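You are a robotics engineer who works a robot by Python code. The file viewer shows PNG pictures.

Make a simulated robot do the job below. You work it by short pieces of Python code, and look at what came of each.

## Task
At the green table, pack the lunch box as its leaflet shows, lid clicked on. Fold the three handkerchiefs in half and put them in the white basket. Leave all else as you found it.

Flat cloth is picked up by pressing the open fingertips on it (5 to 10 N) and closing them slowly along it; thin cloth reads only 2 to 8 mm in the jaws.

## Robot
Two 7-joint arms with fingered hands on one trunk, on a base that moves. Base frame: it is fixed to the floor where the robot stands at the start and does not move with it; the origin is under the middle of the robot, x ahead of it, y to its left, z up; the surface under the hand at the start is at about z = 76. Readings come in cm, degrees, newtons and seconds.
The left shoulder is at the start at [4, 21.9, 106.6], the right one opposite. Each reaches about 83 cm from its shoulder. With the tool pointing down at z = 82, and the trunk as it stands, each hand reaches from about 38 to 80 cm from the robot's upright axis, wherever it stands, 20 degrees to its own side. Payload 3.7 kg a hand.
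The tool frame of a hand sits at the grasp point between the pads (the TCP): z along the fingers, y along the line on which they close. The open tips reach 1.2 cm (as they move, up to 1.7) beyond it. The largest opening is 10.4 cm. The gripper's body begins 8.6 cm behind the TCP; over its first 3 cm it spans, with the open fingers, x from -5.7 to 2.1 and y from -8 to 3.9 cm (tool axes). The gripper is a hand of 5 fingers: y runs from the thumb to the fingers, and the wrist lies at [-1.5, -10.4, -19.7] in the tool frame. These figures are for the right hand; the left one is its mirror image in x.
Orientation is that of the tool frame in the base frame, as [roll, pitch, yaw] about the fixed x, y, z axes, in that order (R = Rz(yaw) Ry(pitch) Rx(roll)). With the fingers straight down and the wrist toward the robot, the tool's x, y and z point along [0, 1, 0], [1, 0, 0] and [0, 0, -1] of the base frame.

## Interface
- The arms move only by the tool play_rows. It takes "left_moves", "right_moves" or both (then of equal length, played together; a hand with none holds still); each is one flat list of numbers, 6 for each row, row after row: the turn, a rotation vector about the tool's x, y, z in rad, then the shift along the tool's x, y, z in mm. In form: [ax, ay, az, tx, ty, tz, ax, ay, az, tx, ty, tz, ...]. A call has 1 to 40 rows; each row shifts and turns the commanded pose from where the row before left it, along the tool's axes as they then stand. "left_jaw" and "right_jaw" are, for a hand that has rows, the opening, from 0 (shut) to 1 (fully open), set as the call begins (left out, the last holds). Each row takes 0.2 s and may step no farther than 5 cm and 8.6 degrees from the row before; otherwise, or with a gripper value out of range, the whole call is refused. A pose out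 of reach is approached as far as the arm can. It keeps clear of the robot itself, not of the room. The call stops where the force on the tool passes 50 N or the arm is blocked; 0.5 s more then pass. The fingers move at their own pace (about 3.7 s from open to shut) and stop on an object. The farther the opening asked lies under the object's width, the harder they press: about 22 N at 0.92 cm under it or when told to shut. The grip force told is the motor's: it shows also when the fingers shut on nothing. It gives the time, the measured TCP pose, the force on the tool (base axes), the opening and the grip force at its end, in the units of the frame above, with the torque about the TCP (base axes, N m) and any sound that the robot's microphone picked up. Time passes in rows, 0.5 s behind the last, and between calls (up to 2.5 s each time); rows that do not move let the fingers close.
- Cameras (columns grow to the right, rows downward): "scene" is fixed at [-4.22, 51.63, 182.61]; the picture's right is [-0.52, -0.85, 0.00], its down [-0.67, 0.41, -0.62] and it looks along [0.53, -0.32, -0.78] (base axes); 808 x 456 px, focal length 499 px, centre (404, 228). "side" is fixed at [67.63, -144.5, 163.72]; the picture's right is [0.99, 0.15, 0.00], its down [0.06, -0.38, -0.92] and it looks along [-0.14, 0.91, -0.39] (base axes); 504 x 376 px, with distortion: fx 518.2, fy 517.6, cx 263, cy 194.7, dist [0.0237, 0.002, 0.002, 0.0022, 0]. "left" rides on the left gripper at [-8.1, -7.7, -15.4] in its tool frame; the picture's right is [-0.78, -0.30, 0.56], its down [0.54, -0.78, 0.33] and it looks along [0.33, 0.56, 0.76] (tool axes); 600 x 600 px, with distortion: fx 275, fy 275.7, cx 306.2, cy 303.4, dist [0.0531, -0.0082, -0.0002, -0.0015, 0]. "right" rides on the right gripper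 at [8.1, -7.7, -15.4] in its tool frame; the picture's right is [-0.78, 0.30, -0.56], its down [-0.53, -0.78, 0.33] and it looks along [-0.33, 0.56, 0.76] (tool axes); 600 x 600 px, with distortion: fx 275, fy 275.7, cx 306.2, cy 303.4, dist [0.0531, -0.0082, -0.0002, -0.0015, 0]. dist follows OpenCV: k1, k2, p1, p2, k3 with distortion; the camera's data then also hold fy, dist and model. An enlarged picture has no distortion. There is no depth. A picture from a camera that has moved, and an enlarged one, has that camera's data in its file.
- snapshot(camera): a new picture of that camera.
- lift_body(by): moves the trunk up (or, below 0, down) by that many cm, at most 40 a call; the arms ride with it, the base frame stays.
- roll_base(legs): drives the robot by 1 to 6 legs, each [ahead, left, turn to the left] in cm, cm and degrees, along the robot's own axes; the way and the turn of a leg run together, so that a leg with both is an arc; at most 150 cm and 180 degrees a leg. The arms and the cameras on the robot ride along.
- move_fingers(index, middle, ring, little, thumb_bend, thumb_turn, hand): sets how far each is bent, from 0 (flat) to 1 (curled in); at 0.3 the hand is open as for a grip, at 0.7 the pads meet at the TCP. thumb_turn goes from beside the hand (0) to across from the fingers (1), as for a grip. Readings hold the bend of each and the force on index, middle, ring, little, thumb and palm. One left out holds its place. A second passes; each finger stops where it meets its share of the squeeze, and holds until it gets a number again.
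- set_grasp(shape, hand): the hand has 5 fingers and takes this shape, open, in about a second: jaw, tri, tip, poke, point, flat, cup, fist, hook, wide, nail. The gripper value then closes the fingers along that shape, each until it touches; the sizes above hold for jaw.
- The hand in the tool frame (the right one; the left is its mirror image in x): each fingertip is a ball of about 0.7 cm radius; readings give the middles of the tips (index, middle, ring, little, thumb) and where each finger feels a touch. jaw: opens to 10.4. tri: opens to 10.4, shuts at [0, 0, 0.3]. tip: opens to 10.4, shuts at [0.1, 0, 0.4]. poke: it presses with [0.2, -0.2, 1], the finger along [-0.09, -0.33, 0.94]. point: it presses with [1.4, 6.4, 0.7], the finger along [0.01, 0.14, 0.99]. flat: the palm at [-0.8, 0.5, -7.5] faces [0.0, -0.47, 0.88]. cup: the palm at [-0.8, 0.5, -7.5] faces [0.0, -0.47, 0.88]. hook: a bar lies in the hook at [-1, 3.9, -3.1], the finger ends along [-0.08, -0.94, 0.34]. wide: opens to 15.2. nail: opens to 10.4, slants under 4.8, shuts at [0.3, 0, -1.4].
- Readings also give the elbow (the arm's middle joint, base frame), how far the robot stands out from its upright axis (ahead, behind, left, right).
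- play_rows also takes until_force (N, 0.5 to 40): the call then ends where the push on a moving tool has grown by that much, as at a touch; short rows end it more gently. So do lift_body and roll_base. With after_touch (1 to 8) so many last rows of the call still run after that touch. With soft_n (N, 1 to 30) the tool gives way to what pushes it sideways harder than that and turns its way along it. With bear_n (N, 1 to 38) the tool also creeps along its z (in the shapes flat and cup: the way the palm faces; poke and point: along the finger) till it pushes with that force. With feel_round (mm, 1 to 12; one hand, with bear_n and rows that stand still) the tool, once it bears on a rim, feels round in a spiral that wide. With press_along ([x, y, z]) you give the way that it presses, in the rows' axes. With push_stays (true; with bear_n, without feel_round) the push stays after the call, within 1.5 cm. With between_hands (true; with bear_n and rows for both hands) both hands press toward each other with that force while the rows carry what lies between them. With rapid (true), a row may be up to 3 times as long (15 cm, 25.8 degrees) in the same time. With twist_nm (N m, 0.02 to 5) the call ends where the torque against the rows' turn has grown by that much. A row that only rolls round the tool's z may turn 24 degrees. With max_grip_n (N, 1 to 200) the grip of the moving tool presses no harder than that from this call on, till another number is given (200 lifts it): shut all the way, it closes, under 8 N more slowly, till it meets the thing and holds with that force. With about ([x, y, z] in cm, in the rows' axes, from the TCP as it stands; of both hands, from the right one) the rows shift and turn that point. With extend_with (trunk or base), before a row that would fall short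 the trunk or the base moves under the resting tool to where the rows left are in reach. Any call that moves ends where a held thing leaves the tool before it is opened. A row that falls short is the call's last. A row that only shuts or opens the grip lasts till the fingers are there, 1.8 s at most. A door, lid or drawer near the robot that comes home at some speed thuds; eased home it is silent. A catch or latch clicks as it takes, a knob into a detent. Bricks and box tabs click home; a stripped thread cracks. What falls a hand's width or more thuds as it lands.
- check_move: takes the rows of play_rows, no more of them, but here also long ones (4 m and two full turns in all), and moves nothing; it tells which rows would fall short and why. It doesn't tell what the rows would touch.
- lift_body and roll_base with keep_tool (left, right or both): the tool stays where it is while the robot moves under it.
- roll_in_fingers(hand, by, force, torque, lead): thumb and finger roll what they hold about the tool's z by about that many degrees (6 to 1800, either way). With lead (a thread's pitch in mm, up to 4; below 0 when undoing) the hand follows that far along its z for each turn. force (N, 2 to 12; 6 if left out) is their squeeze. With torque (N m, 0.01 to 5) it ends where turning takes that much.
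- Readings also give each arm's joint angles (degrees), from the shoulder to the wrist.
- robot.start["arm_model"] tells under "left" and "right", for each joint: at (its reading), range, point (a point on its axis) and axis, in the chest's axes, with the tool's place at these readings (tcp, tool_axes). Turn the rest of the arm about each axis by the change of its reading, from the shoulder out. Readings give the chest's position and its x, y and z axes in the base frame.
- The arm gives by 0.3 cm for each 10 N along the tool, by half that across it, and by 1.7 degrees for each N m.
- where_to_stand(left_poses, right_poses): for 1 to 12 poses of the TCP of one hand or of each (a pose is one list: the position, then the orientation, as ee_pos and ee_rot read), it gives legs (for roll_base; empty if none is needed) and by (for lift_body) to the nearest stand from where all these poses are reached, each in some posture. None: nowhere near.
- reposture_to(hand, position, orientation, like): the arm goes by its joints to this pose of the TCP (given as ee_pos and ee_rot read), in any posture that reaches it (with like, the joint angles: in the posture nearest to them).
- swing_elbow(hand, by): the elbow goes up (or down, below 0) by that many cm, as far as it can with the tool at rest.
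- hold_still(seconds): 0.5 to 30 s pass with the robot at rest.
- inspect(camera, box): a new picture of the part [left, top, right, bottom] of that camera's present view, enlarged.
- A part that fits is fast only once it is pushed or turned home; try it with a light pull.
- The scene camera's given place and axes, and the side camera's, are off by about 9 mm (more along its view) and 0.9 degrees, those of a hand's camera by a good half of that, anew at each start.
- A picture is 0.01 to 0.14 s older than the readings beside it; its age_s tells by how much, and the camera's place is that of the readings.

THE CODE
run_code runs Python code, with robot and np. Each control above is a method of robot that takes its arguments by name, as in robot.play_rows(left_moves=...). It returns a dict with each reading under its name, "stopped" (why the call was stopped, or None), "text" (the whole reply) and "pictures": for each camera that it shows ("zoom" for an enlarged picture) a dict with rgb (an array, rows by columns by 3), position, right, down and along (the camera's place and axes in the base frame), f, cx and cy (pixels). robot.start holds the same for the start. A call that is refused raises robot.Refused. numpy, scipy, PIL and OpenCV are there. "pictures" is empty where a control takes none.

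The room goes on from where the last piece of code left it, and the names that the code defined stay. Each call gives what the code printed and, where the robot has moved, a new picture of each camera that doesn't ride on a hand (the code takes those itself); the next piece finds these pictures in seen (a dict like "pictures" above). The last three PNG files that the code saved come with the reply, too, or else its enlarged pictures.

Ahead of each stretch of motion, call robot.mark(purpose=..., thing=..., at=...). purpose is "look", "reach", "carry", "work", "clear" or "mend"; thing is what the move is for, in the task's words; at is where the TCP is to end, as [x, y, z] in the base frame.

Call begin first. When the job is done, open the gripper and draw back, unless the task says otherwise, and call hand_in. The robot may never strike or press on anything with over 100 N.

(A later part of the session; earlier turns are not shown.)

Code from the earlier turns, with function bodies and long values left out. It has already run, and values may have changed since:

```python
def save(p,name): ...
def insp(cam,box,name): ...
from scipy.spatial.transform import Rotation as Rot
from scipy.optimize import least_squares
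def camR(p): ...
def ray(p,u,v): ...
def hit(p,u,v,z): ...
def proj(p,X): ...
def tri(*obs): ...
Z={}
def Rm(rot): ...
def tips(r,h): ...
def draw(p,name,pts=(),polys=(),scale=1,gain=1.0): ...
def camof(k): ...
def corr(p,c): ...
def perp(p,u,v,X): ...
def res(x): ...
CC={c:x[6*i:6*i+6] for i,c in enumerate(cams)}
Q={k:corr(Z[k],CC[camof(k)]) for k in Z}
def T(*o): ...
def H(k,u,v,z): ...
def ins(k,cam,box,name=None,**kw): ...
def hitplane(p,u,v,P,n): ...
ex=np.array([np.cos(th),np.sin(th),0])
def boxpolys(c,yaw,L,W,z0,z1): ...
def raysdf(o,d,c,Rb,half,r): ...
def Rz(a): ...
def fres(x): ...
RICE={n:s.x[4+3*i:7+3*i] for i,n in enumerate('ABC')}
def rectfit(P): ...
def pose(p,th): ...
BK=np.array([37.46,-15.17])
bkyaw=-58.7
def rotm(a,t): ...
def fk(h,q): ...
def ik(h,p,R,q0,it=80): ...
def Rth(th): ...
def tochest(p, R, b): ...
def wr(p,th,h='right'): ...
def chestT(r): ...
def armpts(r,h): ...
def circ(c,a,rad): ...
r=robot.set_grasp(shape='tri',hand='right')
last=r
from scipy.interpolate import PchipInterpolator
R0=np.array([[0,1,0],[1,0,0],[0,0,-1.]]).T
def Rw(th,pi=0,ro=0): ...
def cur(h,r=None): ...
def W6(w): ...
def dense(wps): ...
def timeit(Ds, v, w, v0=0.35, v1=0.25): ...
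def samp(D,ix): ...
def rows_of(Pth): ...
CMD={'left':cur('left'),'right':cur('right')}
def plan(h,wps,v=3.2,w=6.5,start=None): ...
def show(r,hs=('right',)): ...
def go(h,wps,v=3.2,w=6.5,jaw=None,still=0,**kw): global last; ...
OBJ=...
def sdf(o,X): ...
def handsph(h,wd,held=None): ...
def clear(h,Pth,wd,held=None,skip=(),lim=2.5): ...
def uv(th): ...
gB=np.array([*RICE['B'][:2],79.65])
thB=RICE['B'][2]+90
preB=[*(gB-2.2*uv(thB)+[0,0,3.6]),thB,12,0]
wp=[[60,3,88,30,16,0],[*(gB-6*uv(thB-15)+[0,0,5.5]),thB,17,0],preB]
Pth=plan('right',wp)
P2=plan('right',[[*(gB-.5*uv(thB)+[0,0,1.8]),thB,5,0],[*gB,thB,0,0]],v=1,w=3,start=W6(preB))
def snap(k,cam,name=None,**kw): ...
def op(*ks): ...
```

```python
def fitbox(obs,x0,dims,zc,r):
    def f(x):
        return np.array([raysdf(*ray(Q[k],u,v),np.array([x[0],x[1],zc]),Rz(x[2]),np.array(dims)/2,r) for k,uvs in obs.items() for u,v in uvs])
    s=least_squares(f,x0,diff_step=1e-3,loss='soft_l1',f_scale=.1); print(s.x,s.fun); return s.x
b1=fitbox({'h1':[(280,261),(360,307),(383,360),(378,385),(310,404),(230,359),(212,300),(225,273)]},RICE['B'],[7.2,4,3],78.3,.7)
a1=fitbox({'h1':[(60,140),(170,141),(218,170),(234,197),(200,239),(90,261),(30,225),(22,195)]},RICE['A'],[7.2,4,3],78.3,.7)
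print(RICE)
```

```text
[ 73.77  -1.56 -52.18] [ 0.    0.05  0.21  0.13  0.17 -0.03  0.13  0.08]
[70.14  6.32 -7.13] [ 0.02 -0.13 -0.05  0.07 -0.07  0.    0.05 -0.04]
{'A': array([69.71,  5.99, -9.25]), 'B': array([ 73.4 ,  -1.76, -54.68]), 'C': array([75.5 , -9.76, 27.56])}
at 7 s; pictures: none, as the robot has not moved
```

```python
gB=np.array([73.62,-1.63,79.2]); thB=36.5
go('right',[[*(gB-.6*uv(thB)+[0,0,2.0]),thB,5,0],[*gB,thB,0,0]],v=1.2,w=3)
go('right',[],jaw=0.25,still=6,max_grip_n=4)
ins('h1','right',[190,230,410,450],'a1.png',polys=op('B'),pts=tips(last,'right'),gain=1.3)
ins('s1','side',[310,225,400,300],'a2.png',polys=op('B'),pts=tips(last,'right'),gain=1.3,scale=1.5)
```

```text
t 8.7 stopped None
right [73.53 -1.62 79.28 36.6  -0.    0.  ] F [0.2, -0.2, 0.1] M [0.0, 0.03, 0.03] w 7.01 g 0.1 ff [0.0, 0.0, 0.0, 0.0, 0.1, 0.1] 
  q [76.8, 56.8, -81.6, 52.1, 103.0, -49.8, -29.0] el [37.22, -14.5, 102.59] chest [0.14, 22.37, 106.65] 
  tips [[0.89, 4.29, 0.46], [-0.9, 4.17, 0.48], [-2.5, -0.7, -5.51], [-3.6, -0.8, -6.21], [-0.01, -4.19, 0.28]]
["right joints allow a turn about the tool's z of: [120.0, -20.0]"]
t 10.6 stopped None
right [73.58 -1.58 79.3  36.6   0.1   0.  ] F [0.4, 0.0, 0.1] M [0.03, 0.0, 0.01] w 3.32 g 4.0 ff [2.4, 2.6, 0.0, 0.1, 4.6, 0.0] 
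  q [76.9, 56.7, -81.5, 52.0, 103.0, -49.7, -29.0] el [37.22, -14.5, 102.59] chest [0.14, 22.37, 106.65] 
  tips [[0.84, 2.27, 0.48], [-0.92, 2.19, 0.42], [-2.54, -0.63, -6.13], [-3.59, -0.67, -6.74], [0.07, -2.82, 0.35]]
["right joints allow a turn about the tool's z of: [120.0, -20.0]"]
at 11 s; pictures: scene, side, a1.png, a2.png
```

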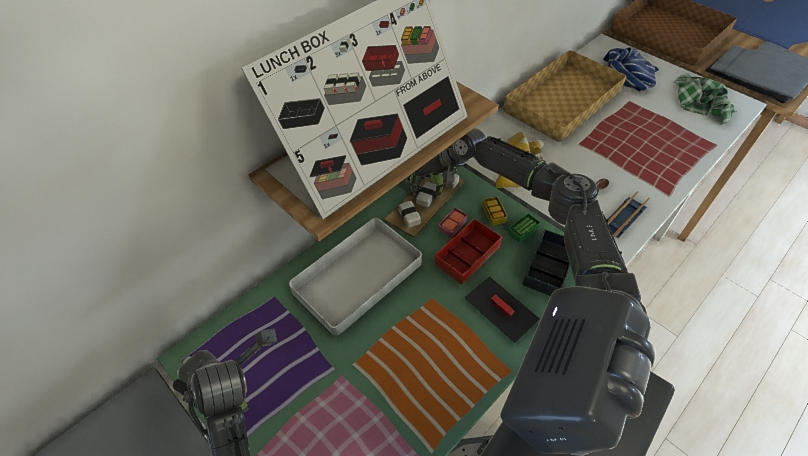

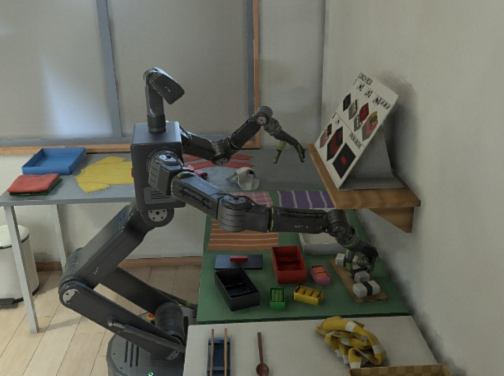

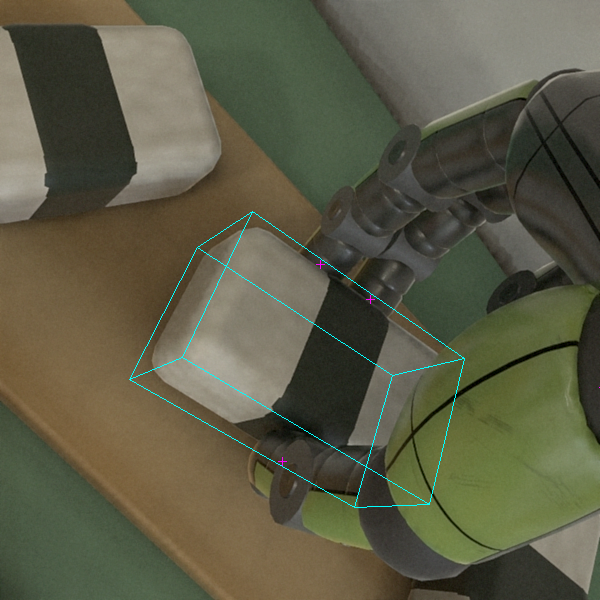

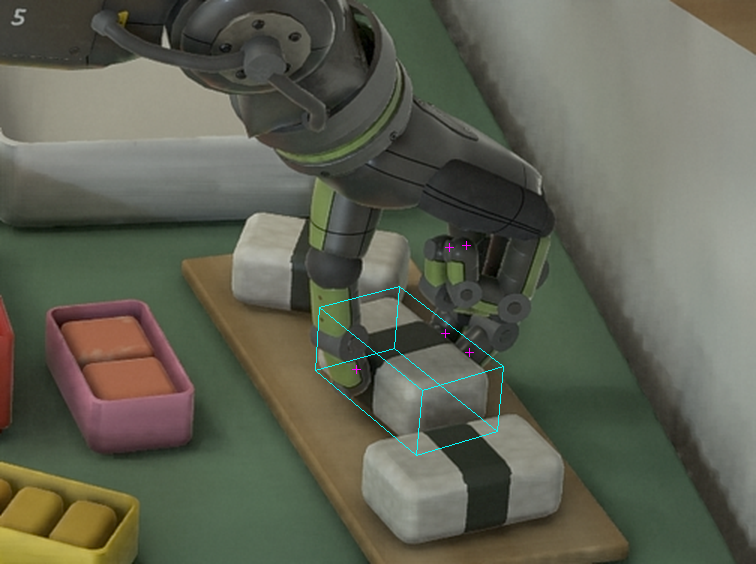

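```python
thP=bkyaw+180
hov=[*(np.r_[BK,84.3]+0.3*uv(thP)),thP,0,0]
wp=[[*(gB-.5*uv(thB)+[0,0,1.4]),thB,3,0],[*(gB-4*uv(20)+[0,0,4.6]),thB+2,13,0],[60,-7,86.5,55,10,0],[46,-12.5,86.5,95,2,0],hov]
Pth=plan('right',wp,v=2.8,w=6); clear('right',Pth,4,held=(3.6,2,-.5,2.5),skip=('B',))
print(robot.check_move(right_moves=rows_of(Pth))['text'])
```

```text
20 rows {'A': (1.18, 'sph21', 'row0.0'), 'C': (2.22, 'sph13', 'row1.0'), 'board': (-0.1, 'sph13', 'row0.0'), 'table': (0.7, 'sph13', 'row0.0'), 'shelf': (1.51, 'sph11', 'row1.8'), 'black': (1.4, 'sph13', 'row20.8')}
every row is in reach
right fingertips at the last pose, as now bent (base frame): [[35.4, -13.3, 83.9], [36.8, -12.5, 84.0], [39.7, -14.1, 90.6], [40.7, -13.6, 91.1], [38.7, -17.3, 84.1]]
at 11 s; pictures: scene, side
```

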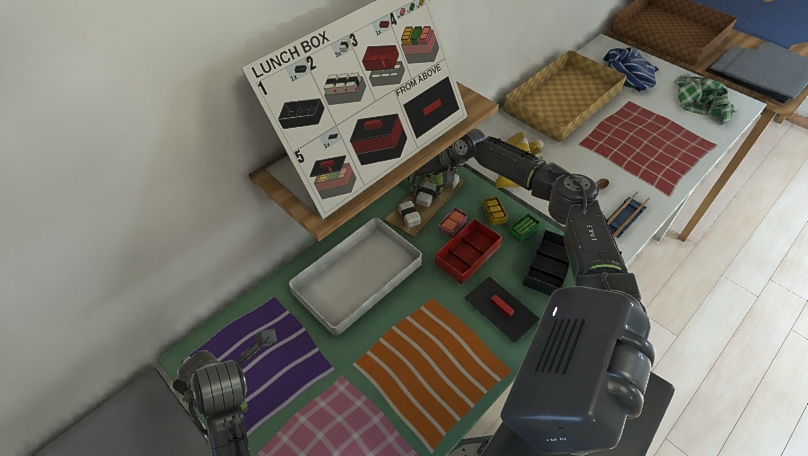

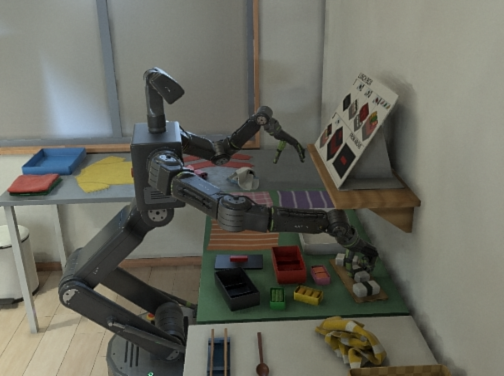

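```python
robot.mark(purpose='carry',thing='rice block into the black tray',at=[float(hov[0]),float(hov[1]),79.0])
go('right',wp,v=2.8,w=6)
def traypolys(c,yaw,zr,zd,L=15.9,Wd=9.0):
    u=uv(yaw);v=uv(yaw+90);c=np.array([c[0],c[1],0])
    return [boxpolys(c,yaw,L,Wd,zr,zr)[0]]+[np.array([c+u*k+v*4.2+[0,0,zd],c+u*k-v*4.2+[0,0,zd]]) for k in(-2.58,2.58)]
def heldpolys(h,c,yawt,L,Wd,z0,z1,r=None):
    r=r or last; R=Rm(r[h+'_ee_rot']); return [np.array(r[h+'_ee_pos'])+P@R.T for P in boxpolys(c,yawt,L,Wd,z0,z1)]
hp=heldpolys('right',[0,-.3],0,7.2,4,-.55,2.5)
ins('h1','right',[140,220,440,520],'a1.png',polys=traypolys(BK,bkyaw,80.4,77.85)+hp,gain=1.7,scale=1.4)
ins('s1','scene',[500,205,610,305],'a2.png',polys=traypolys(BK,bkyaw,80.4,77.85)+hp,gain=1.7)
ins('s2','side',[195,235,295,315],'a3.png',polys=traypolys(BK,bkyaw,80.4,77.85)+hp,gain=1.5,scale=1.4)
```

```text
t 15.2 stopped None
right [ 37.18 -14.95  84.35 121.5    0.1    0.  ] F [0.0, 0.1, -0.5] M [-0.02, -0.01, 0.0] w 3.32 g 4.2 ff [2.2, 2.5, 0.1, 0.0, 4.6, 0.1] 
  q [70.6, 106.4, -80.6, 101.0, 128.7, -91.9, -109.7] el [15.4, -28.19, 109.19] chest [-0.02, 22.29, 106.52] 
  tips [[0.84, 2.27, 0.48], [-0.92, 2.19, 0.42], [-2.54, -0.63, -6.13], [-3.59, -0.67, -6.74], [0.07, -2.82, 0.35]]
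["right joints allow a turn about the tool's z of: [100.0, -60.0]"]
at 15 s; pictures: scene, side, a1.png, a2.png, a3.png
```

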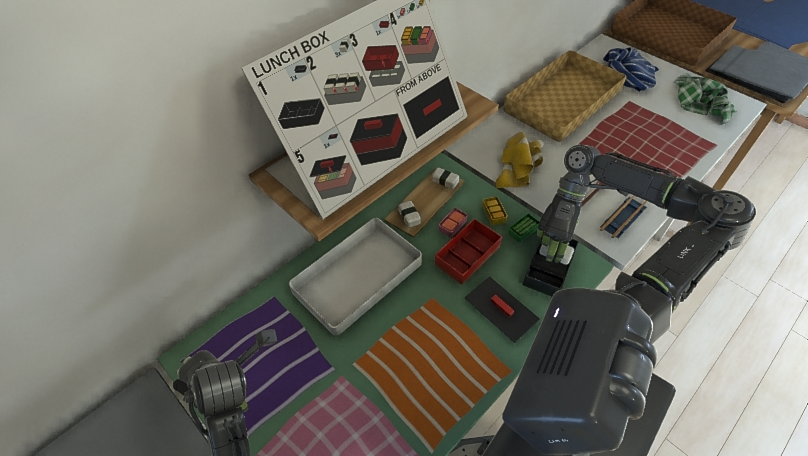

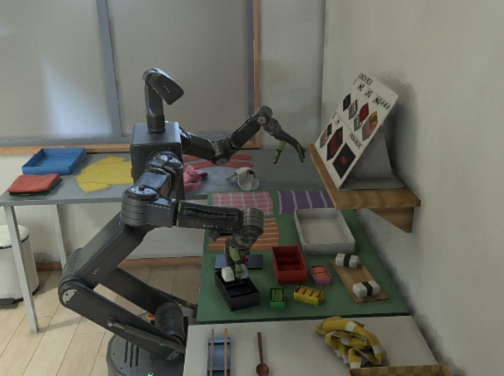

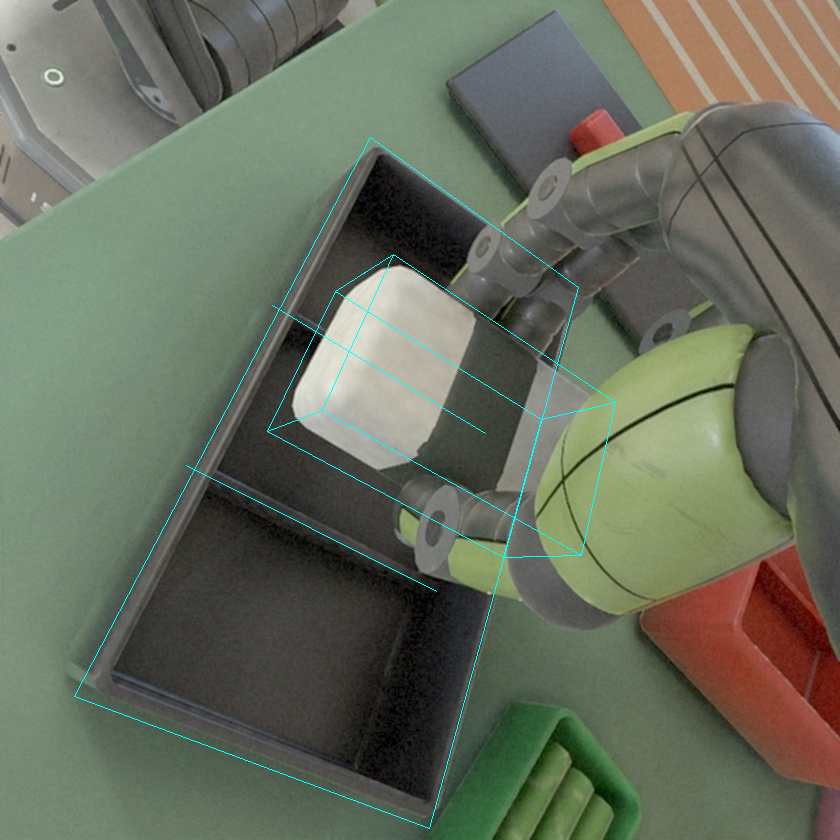

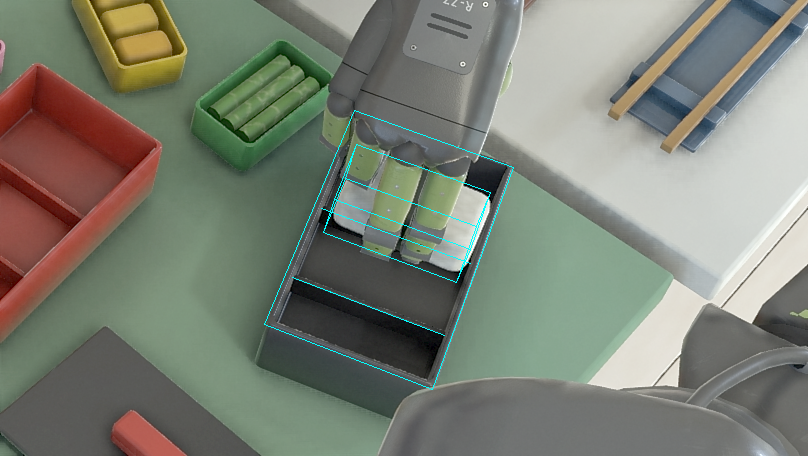

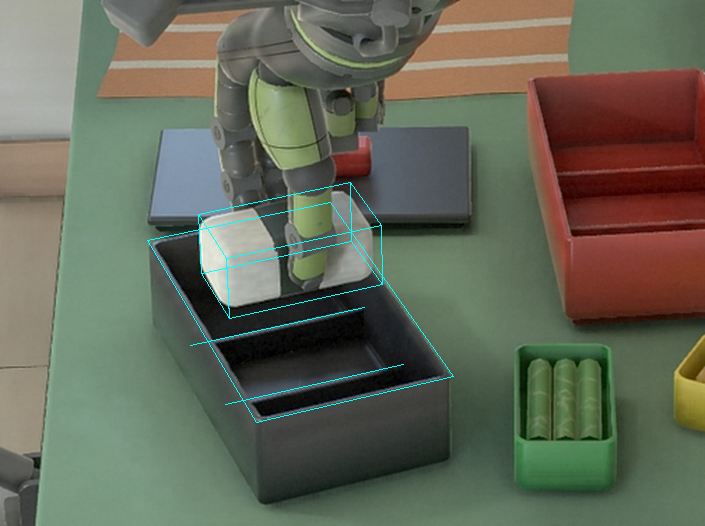

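```python
go('right',[[hov[0]+.03,hov[1]+.05,79.25,thP,0,0]],v=1.0,until_force=2.5)
hp=heldpolys('right',[0,-.3],0,7.2,4,-.55,2.5)
ins('h1','right',[140,220,440,520],'a1.png',polys=traypolys(BK,bkyaw,80.4,77.85),gain=1.7)
ins('s1','scene',[500,205,610,305],'a2.png',gain=1.7)
```

```text
t 17.7 stopped None
right [ 37.25 -14.87  79.26 121.4   -0.    -0.  ] F [0.3, 0.0, -0.3] M [-0.02, 0.02, 0.02] w 3.32 g 3.5 ff [2.1, 2.3, 0.0, 0.0, 4.5, 0.0] 
  q [67.4, 104.1, -87.0, 99.4, 127.8, -83.9, -114.7] el [16.7, -28.1, 108.89] chest [-0.01, 22.29, 106.52] 
  tips [[0.84, 2.27, 0.48], [-0.92, 2.19, 0.42], [-2.54, -0.63, -6.13], [-3.59, -0.67, -6.74], [0.07, -2.82, 0.35]]
["right joints allow a turn about the tool's z of: [140.0, -90.0]"]
at 18 s; pictures: scene, side, a1.png, a2.png
```

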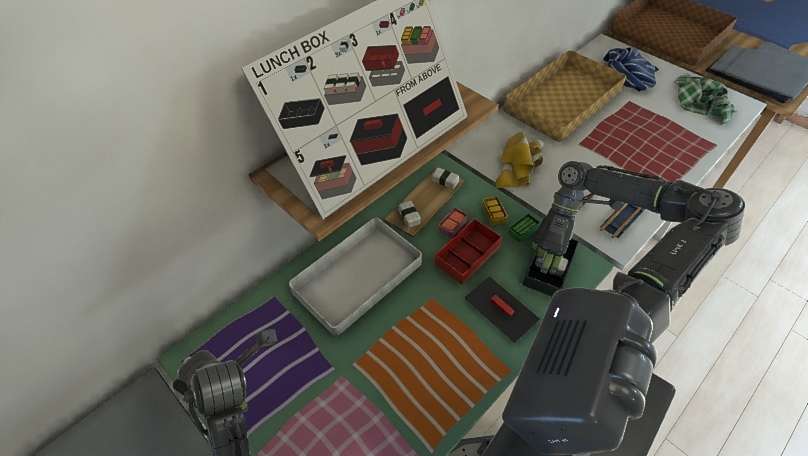

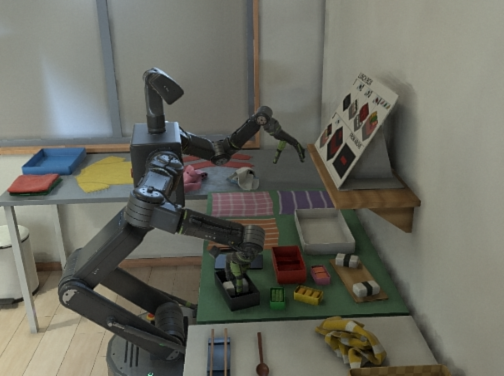

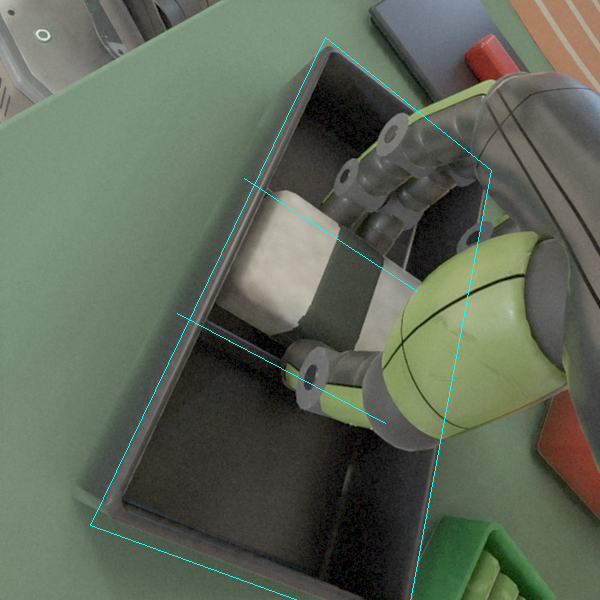

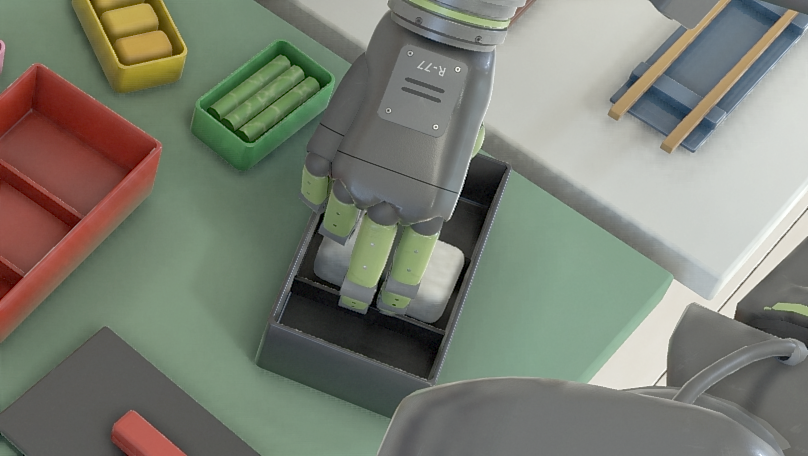

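```python
OBJ['B']=(BK,bkyaw+90,7.2,4,76.3,79.35)
gC=np.array([75.65,-9.65,79.3]); thC=28.0
preC=[*(gC-2.2*uv(thC)+[0,0,3.7]),thC,12,0]
c=CMD['right']
up=[c[0],c[1],83.5,thP,0,0]
wp=[[46,-14,86.5,92,4,0],[60,-14,86,45,14,0],preC]
Pth=plan('right',wp,start=W6(up)); clear('right',Pth,9.6)
P2=plan('right',[[*(gC-.6*uv(thC)+[0,0,2.0]),thC,5,0],[*gC,thC,0,0]],v=1,w=3,start=W6(preC)); clear('right',P2,9.6)
robot.mark(purpose='clear',thing='rice block',at=[float(x) for x in up[:3]])
go('right',[],jaw=0.55,still=2)
robot.mark(purpose='reach',thing='second rice block',at=list(map(float,gC)))
Pth=plan('right',[up]+wp); print(robot.check_move(right_moves=rows_of(Pth))['text'].split('\n')[0])
go('right',[up]+wp,jaw=0.93)
ins('h1','right',[160,210,420,470],'a1.png',polys=op('C'),pts=tips(last,'right'),gain=1.3)
ins('s1','scene',[500,205,610,305],'a2.png',gain=1.7)
```

```text
19 rows {'black': (1.65, 'sph0', 'row0.0')}
7 rows {'shelf': (1.58, 'sph11', 'row3.5'), 'C': (0.96, 'sph0', 'row7.8'), 'board': (1.05, 'sph1', 'row7.8'), 'table': (1.85, 'sph0', 'row7.8')}
t 18.9 stopped None
right [ 37.23 -14.87  79.3  121.4   -0.    -0.  ] F [0.2, 0.0, 0.2] M [-0.02, 0.01, 0.01] w 5.74 g 0.0 ff [0.1, 0.1, 0.0, 0.1, 0.1, 0.1] 
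  q [67.4, 104.1, -87.0, 99.4, 127.8, -83.9, -114.7] el [16.7, -28.1, 108.89] chest [-0.02, 22.3, 106.52] 
  tips [[0.9, 3.61, 0.4], [-0.82, 3.6, 0.39], [-2.47, -0.55, -5.72], [-3.58, -0.76, -6.28], [0.09, -3.65, 0.28]]
["right joints allow a turn about the tool's z of: [140.0, -90.0]"]
every row is in reach
t 23.3 stopped None
right [ 73.7  -10.66  83.05  28.06  11.7    0.2 ] F [-0.1, 0.0, 0.0] M [0.0, -0.02, 0.01] w 9.58 g 0.1 ff [0.1, 0.0, 0.0, 0.0, 0.1, 0.0] 
  q [75.7, 70.3, -80.9, 57.6, 113.6, -39.7, -34.2] el [32.49, -20.21, 103.7] chest [0.11, 22.35, 106.48] 
  tips [[0.9, 5.71, 0.45], [-0.84, 5.5, 0.38], [-2.44, -0.7, -5.57], [-3.68, -0.77, -6.2], [-0.01, -5.63, 0.38]]
["right joints allow a turn about the tool's z of: [10.0, -30.0]"]
at 23 s; pictures: scene, side, a1.png, a2.png
```

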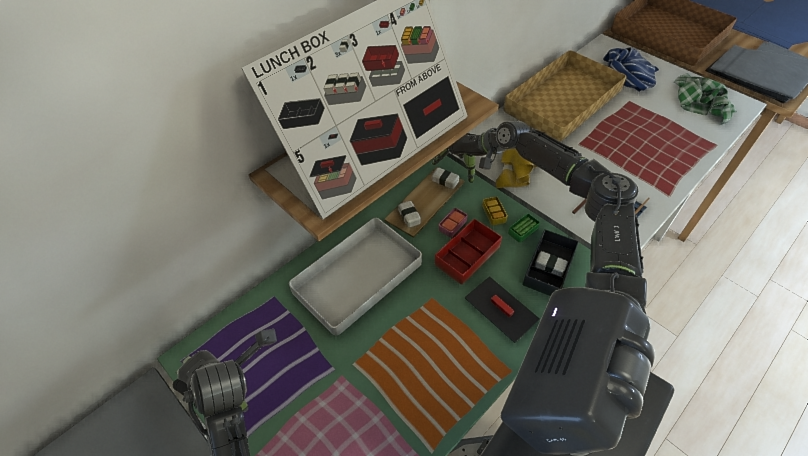

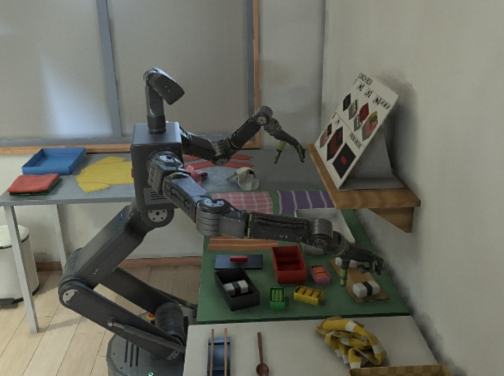

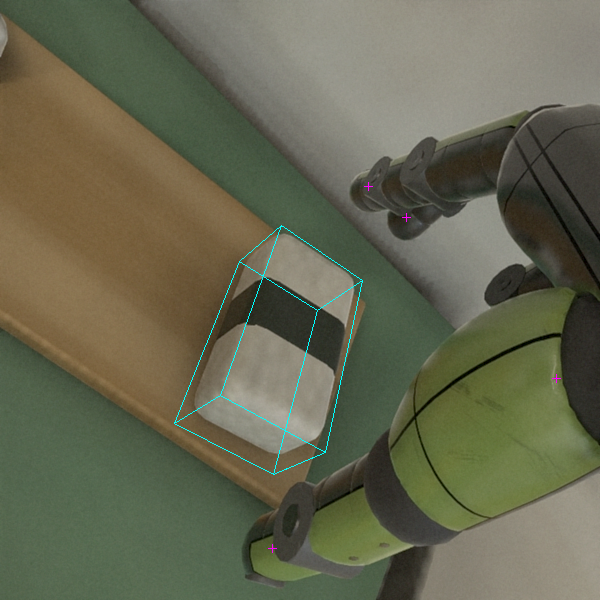

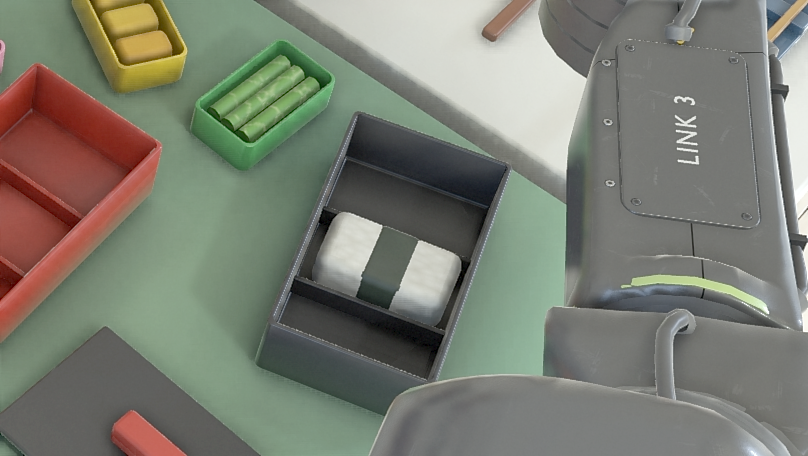

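```python
c1=fitbox({'h1':[(305,241),(345,267),(353,300),(341,365),(328,420),(305,445),(250,440),(215,423),(195,395),(212,343),(235,283),(265,245)]},RICE['C'],[7.1,3.95,3],78.3,.7)
```

```text
[75.89 -9.64 28.6 ] [ 0.1   0.11  0.07  0.11  0.04  0.09  0.01  0.03  0.08  0.14  0.12 -0.02]
at 23 s; pictures: none, as the robot has not moved
```

```python
gC=np.array([75.9,-9.6,79.25]); thC=28.3
go('right',[[*(gC-.6*uv(thC)+[0,0,2.0]),thC,5,0],[*gC,thC,0,0]],v=1.2,w=3)
go('right',[],jaw=0.57,still=6,max_grip_n=4)
hp=heldpolys('right',[0,-.2],90,7.2,4,-.55,2.5)
ins('h1','right',[190,230,430,470],'a1.png',polys=hp,pts=tips(last,'right'),gain=1.3)
ins('s1','side',[320,235,410,310],'a2.png',polys=hp,pts=tips(last,'right'),gain=1.3,scale=1.5)
P2c=np.r_[BK,0]+5.15*uv(bkyaw); thP=bkyaw+90
hov=[*(P2c+[0,0,84.3]+0.2*uv(thP)),thP,0,0]
wp=[[*(gC-.5*uv(thC)+[0,0,1.4]),thC,3,0],[*(gC-4*uv(28)+[0,0,4.4]),thC,10,0],[60,-15.5,86,30,7,0],[48,-18,85.8,thP,1,0],hov]
Pth=plan('right',wp,v=2.8,w=6); clear('right',Pth,7.2,held=(2,3.6,-.5,2.5),skip=('C',))
print(robot.check_move(right_moves=rows_of(Pth))['text'])
```

```text
t 25.1 stopped None
right [75.85 -9.6  79.32 28.1  -0.   -0.1 ] F [0.1, -0.3, 0.1] M [0.03, 0.03, 0.02] w 9.58 g 0.1 ff [0.0, 0.0, 0.0, 0.0, 0.1, 0.0] 
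  q [78.5, 54.0, -82.5, 33.3, 109.7, -52.0, -38.1] el [38.1, -13.21, 102.7] chest [0.11, 22.36, 106.48] 
  tips [[0.9, 5.71, 0.45], [-0.84, 5.5, 0.38], [-2.44, -0.7, -5.57], [-3.68, -0.77, -6.2], [-0.01, -5.63, 0.38]]
["right joints allow a turn about the tool's z of: [100.0, 0.0]"]
t 27.0 stopped None
right [75.88 -9.56 79.31 28.1  -0.   -0.1 ] F [0.0, -0.2, 0.1] M [0.02, 0.01, 0.01] w 6.76 g 4.2 ff [1.8, 2.5, 0.1, 0.0, 4.3, 0.1] 
  q [78.5, 54.0, -82.5, 33.4, 109.7, -51.9, -38.1] el [38.1, -13.21, 102.7] chest [0.13, 22.36, 106.48] 
  tips [[0.91, 4.26, 0.36], [-0.99, 4.23, 0.4], [-2.51, -0.57, -6.26], [-3.66, -0.73, -6.9], [-0.07, -4.07, 0.24]]
["right joints allow a turn about the tool's z of: [100.0, 0.0]"]
16 rows {'board': (-0.05, 'sph13', 'row0.0'), 'table': (0.75, 'sph13', 'row0.0'), 'shelf': (1.5, 'sph11', 'row1.8'), 'black': (1.4, 'sph13', 'row16.8')}
every row is in reach
right fingertips at the last pose, as now bent (base frame): [[43.5, -16.4, 84.0], [44.4, -18.0, 84.0], [41.0, -21.9, 90.7], [41.6, -23.0, 91.2], [36.7, -21.6, 84.1]]
at 27 s; pictures: scene, side, a1.png, a2.png
```

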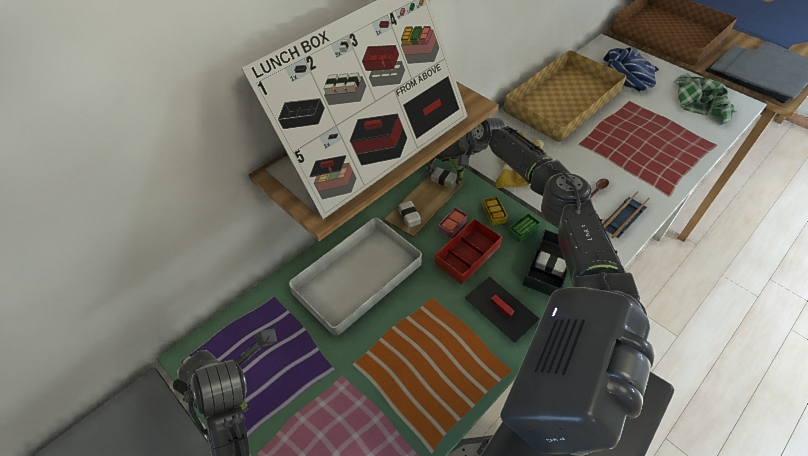

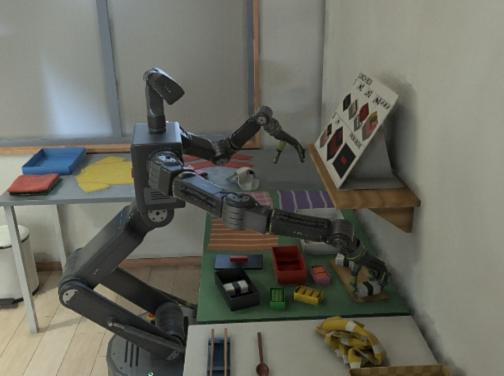

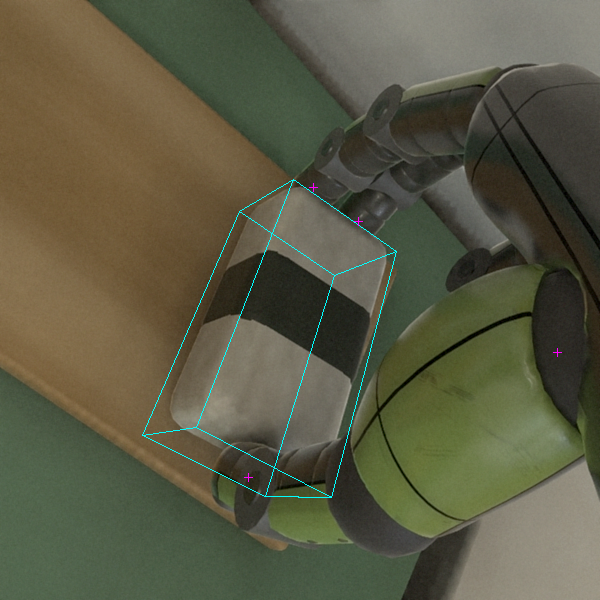

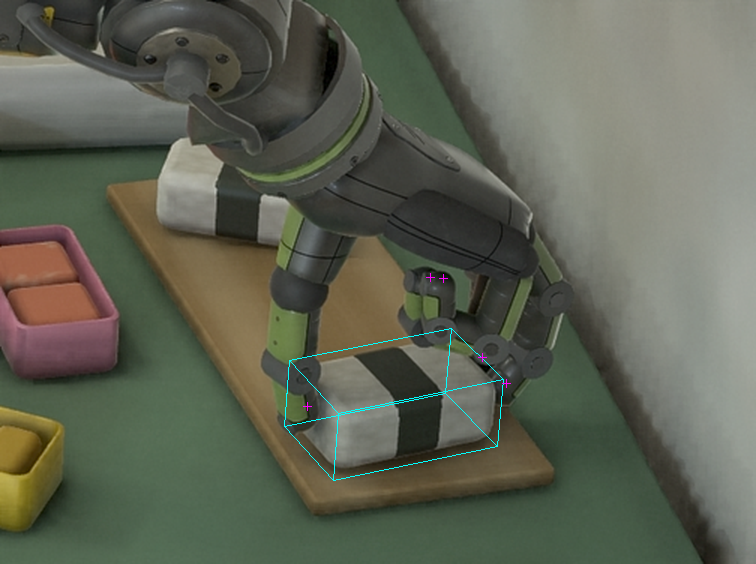

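```python
hov=[*(P2c+[0,0,83.8]-0.09*uv(thP)),thP,0,0]; wp[-1]=hov
robot.mark(purpose='carry',thing='second rice block into the black tray',at=[float(hov[0]),float(hov[1]),81.6])
go('right',wp,v=2.8,w=6)
hp=heldpolys('right',[0,.09],90,7.2,4,-.55,2.5)
tp=traypolys(BK,bkyaw,80.4,77.85)
ins('h1','right',[120,190,420,490],'a1.png',polys=tp+hp,gain=1.7,scale=1.4)
ins('s1','scene',[500,195,610,295],'a2.png',polys=tp+hp,gain=1.7)
ins('s2','side',[195,240,295,320],'a3.png',polys=tp+hp,gain=1.5,scale=1.4)
```

```text
t 31.4 stopped None
right [ 40.   -19.61  83.9   31.1    0.1    0.1 ] F [0.0, -0.2, -0.4] M [0.01, 0.01, 0.0] w 6.73 g 4.4 ff [1.7, 2.4, 0.0, 0.1, 4.2, 0.0] 
  q [77.4, 128.4, -91.3, 115.5, 113.5, -44.1, -35.6] el [3.21, -27.4, 110.5] chest [-0.09, 22.24, 106.5] 
  tips [[0.83, 4.33, 0.45], [-0.93, 4.19, 0.47], [-2.46, -0.62, -6.3], [-3.66, -0.73, -6.9], [-0.07, -4.07, 0.24]]
["right joints allow a turn about the tool's z of: [20.0, -130.0]"]
at 31 s; pictures: scene, side, a1.png, a2.png, a3.png
```

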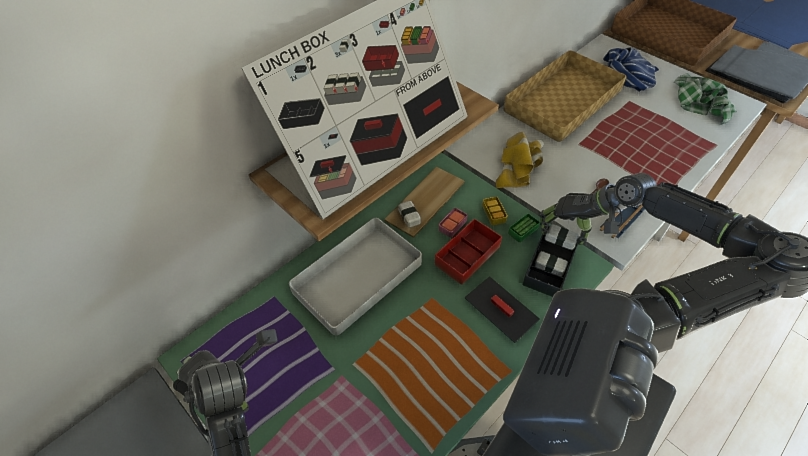

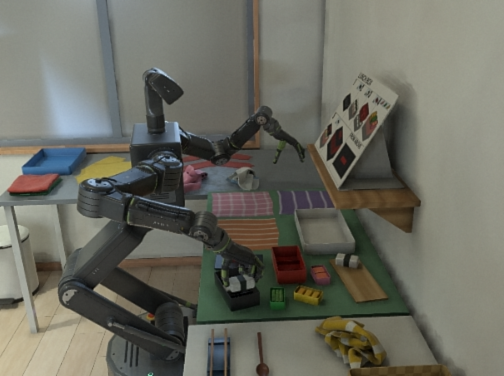

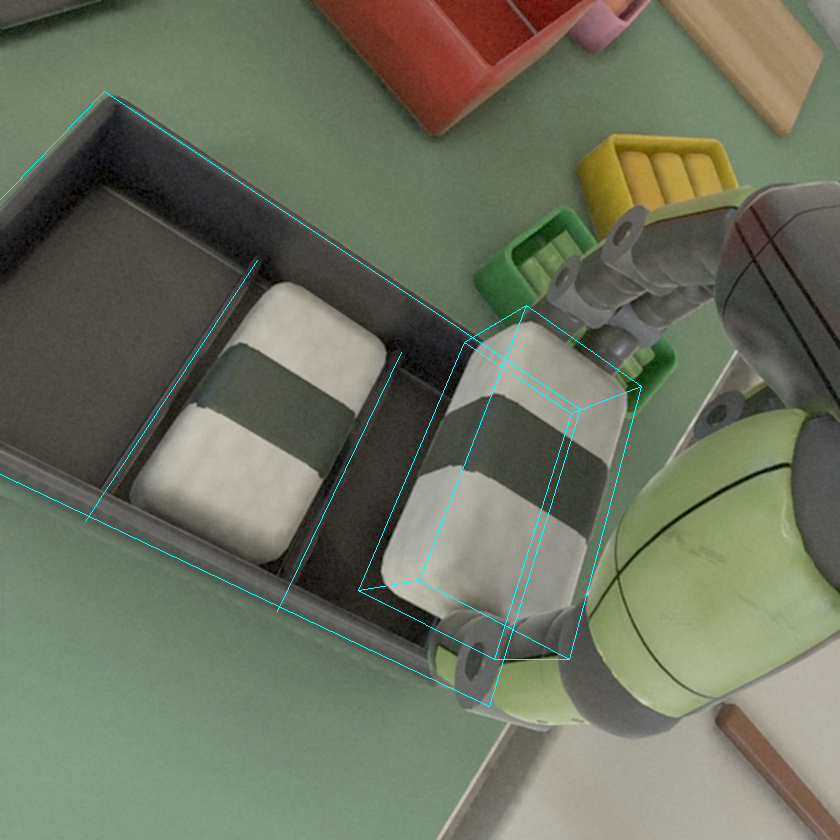

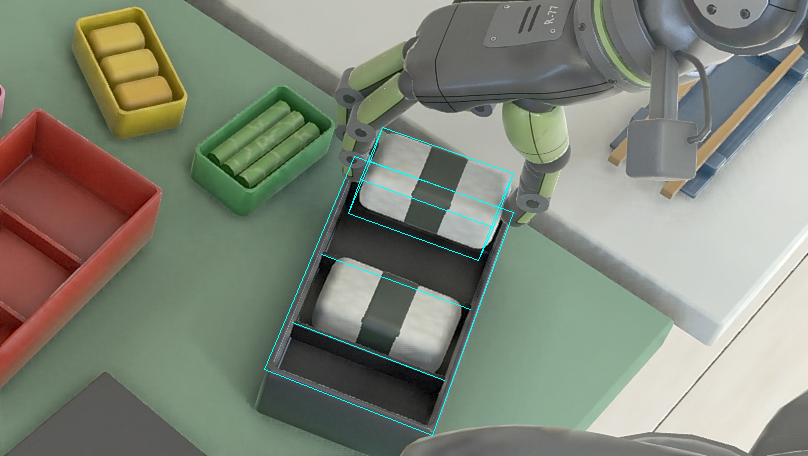

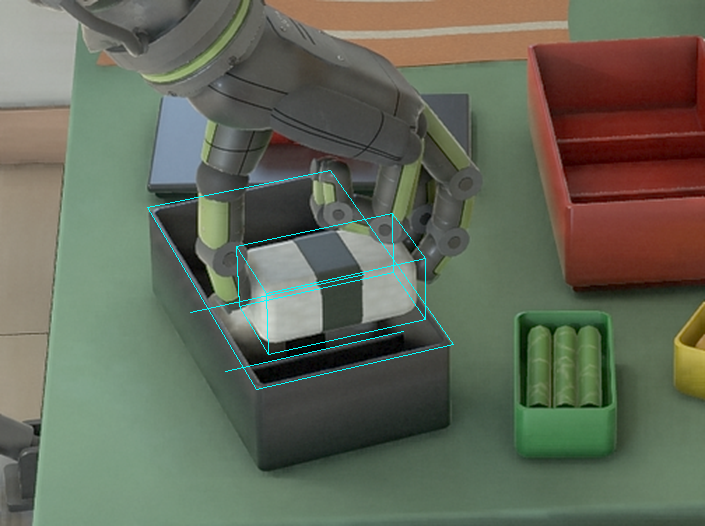

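```python
go('right',[[hov[0],hov[1],81.75,thP,0,0]],v=0.7,until_force=2.0)
ins('h1','right',[120,190,420,490],'a1.png',polys=tp,gain=1.7)
ins('s2','side',[205,255,285,315],'a3.png',gain=1.5,scale=1.4)
```

```text
t 33.0 stopped None
right [ 40.01 -19.64  81.83  31.1    0.1    0.1 ] F [0.0, 0.1, -0.6] M [-0.03, 0.01, 0.0] w 6.73 g 3.7 ff [1.6, 2.4, 0.0, 0.0, 4.2, 0.0] 
  q [77.8, 127.4, -95.4, 114.9, 112.7, -40.9, -36.9] el [3.7, -27.6, 110.11] chest [-0.09, 22.24, 106.5] 
  tips [[0.83, 4.33, 0.45], [-0.93, 4.19, 0.47], [-2.46, -0.62, -6.3], [-3.66, -0.73, -6.9], [-0.07, -4.07, 0.24]]
["right joints allow a turn about the tool's z of: [20.0, -150.0]"]
at 33 s; pictures: scene, side, a1.png, a3.png
```

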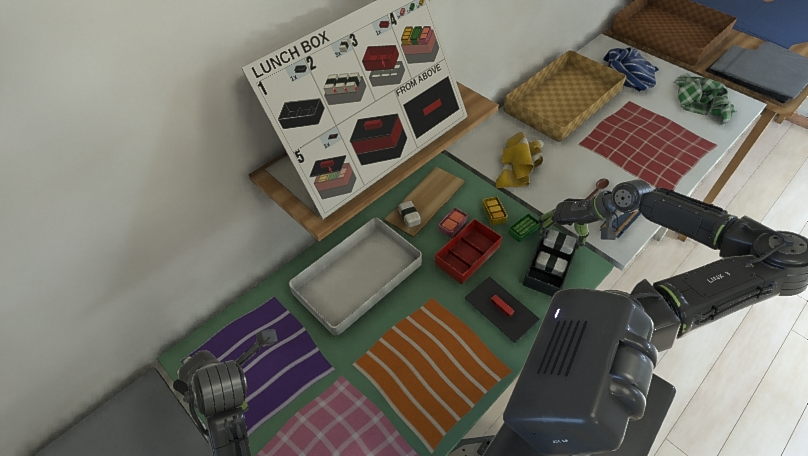

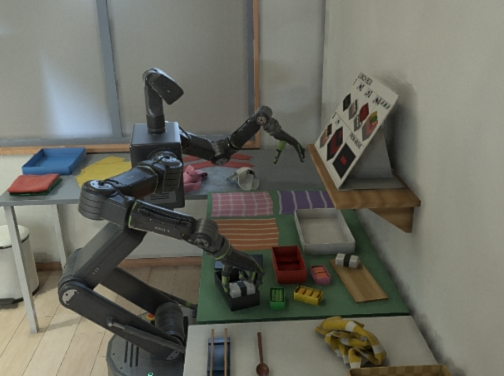

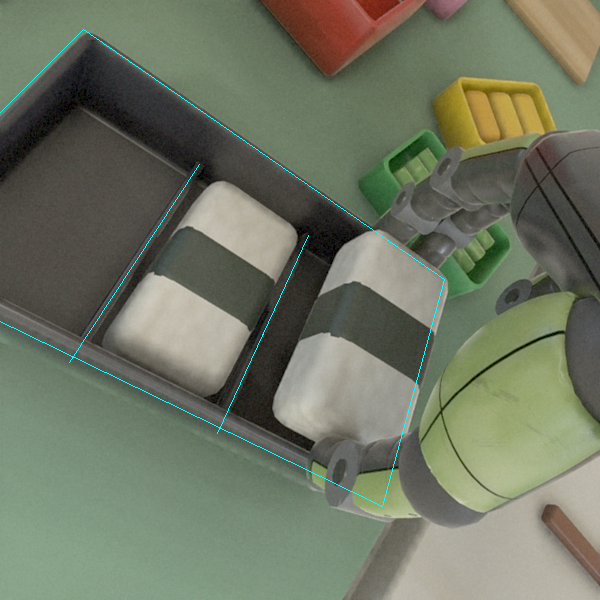

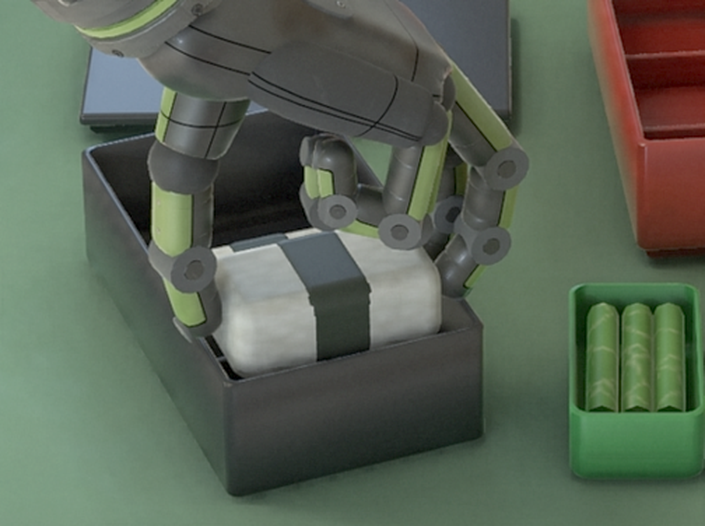

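```python
robot.mark(purpose='clear',thing='second rice block',at=[float(hov[0]),float(hov[1]),84.5])
go('right',[],jaw=0.85,still=3)
ins('h2','right',[120,190,420,490],'a2.png',gain=1.7)
OBJ['C']=(P2c[:2],bkyaw+90,7.2,4,76.3,79.35)
gA=np.array([70.0,6.2,79.25]); thA=-8.2
preA=[*(gA-2.2*uv(thA)+[0,0,3.7]),thA,12,0]
wp=[[hov[0]+.5,hov[1]+.4,84.5,thP,0,0],[49,-8,87.5,15,6,0],[60,4,86.5,-3,13,0],preA]
Pth=plan('right',wp); clear('right',Pth,9.6); print(robot.check_move(right_moves=rows_of(Pth))['text'].split('\n')[0])
P2=plan('right',[[*(gA-.6*uv(thA)+[0,0,2.0]),thA,5,0],[*gA,thA,0,0]],v=1,w=3,start=W6(preA)); clear('right',P2,9.6)
```

```text
t 34.4 stopped None
right [ 39.99 -19.64  81.86  31.1    0.1    0.1 ] F [0.2, 0.1, 0.0] M [-0.02, 0.03, 0.0] w 8.77 g 0.0 ff [0.1, 0.0, 0.0, 0.0, 0.1, 0.1] 
  q [77.8, 127.4, -95.3, 114.9, 112.7, -40.9, -36.9] el [3.7, -27.6, 110.11] chest [-0.1, 22.25, 106.5] 
  tips [[0.96, 5.21, 0.41], [-0.92, 5.16, 0.41], [-2.47, -0.71, -5.64], [-3.8, -0.73, -6.4], [-0.04, -5.22, 0.3]]
["right joints allow a turn about the tool's z of: [20.0, -150.0]"]
16 rows {'C': (1.73, 'sph2', 'row0.0'), 'black': (0.37, 'sph1', 'row0.0')}
every row is in reach
7 rows {'A': (0.89, 'sph0', 'row7.8'), 'shelf': (2.11, 'sph11', 'row4.5'), 'board': (1.0, 'sph0', 'row7.8'), 'table': (1.8, 'sph0', 'row7.8')}
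at 34 s; pictures: scene, side, a2.png
```

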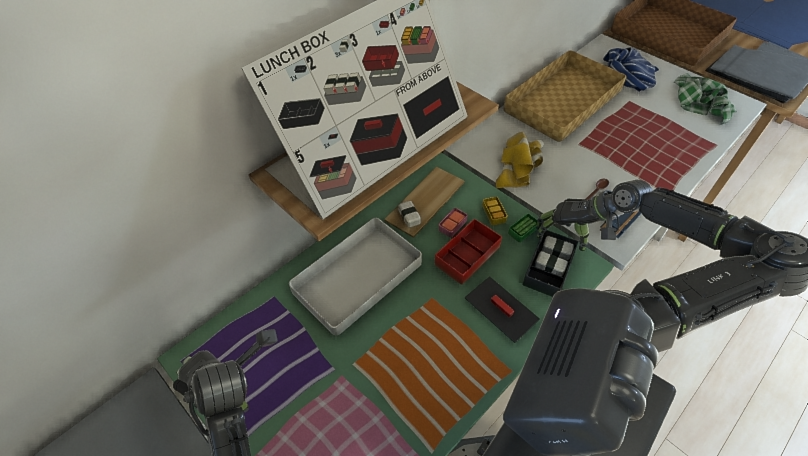

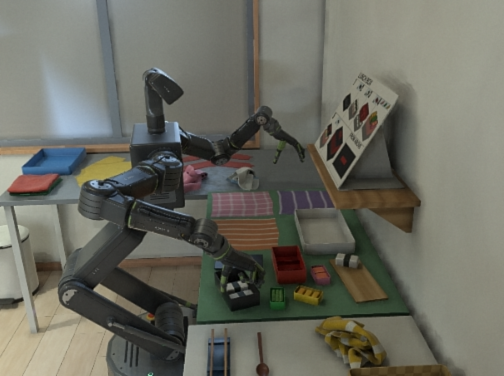

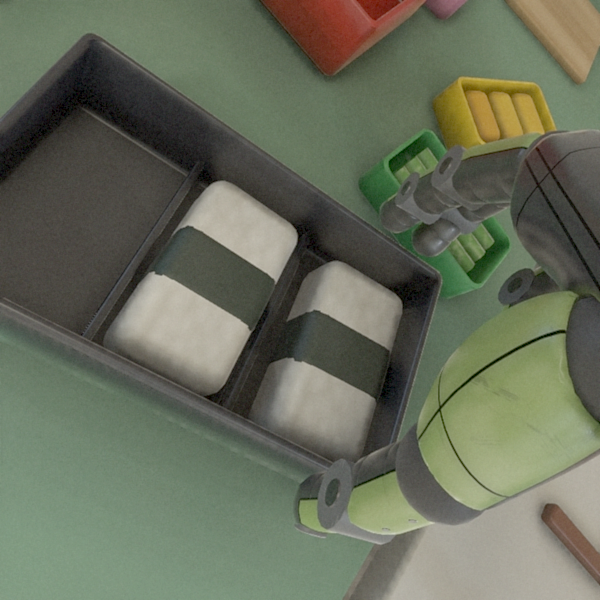

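```python
robot.mark(purpose='reach',thing='third rice block',at=list(map(float,gA)))
go('right',wp,jaw=0.93)
ins('h1','right',[160,210,420,470],'a1.png',polys=op('A'),pts=tips(last,'right'),gain=1.3)
```

```text
t 38.6 stopped None
right [67.76  6.46 83.13 -8.2  12.1  -0.  ] F [0.0, -0.2, 0.0] M [0.01, 0.0, 0.02] w 9.58 g 0.2 ff [0.1, 0.0, 0.1, 0.1, 0.0, 0.0] 
  q [69.4, 60.6, -73.9, 99.0, 33.4, -71.1, 73.5] el [35.5, -16.39, 100.9] chest [0.08, 22.39, 106.4] 
  tips [[0.93, 5.64, 0.4], [-0.91, 5.51, 0.38], [-2.49, -0.63, -5.42], [-3.65, -0.77, -6.22], [-0.01, -5.52, 0.36]]
["right joints allow a turn about the tool's z of: [130.0, -140.0]"]
at 39 s; pictures: scene, side, a1.png
```

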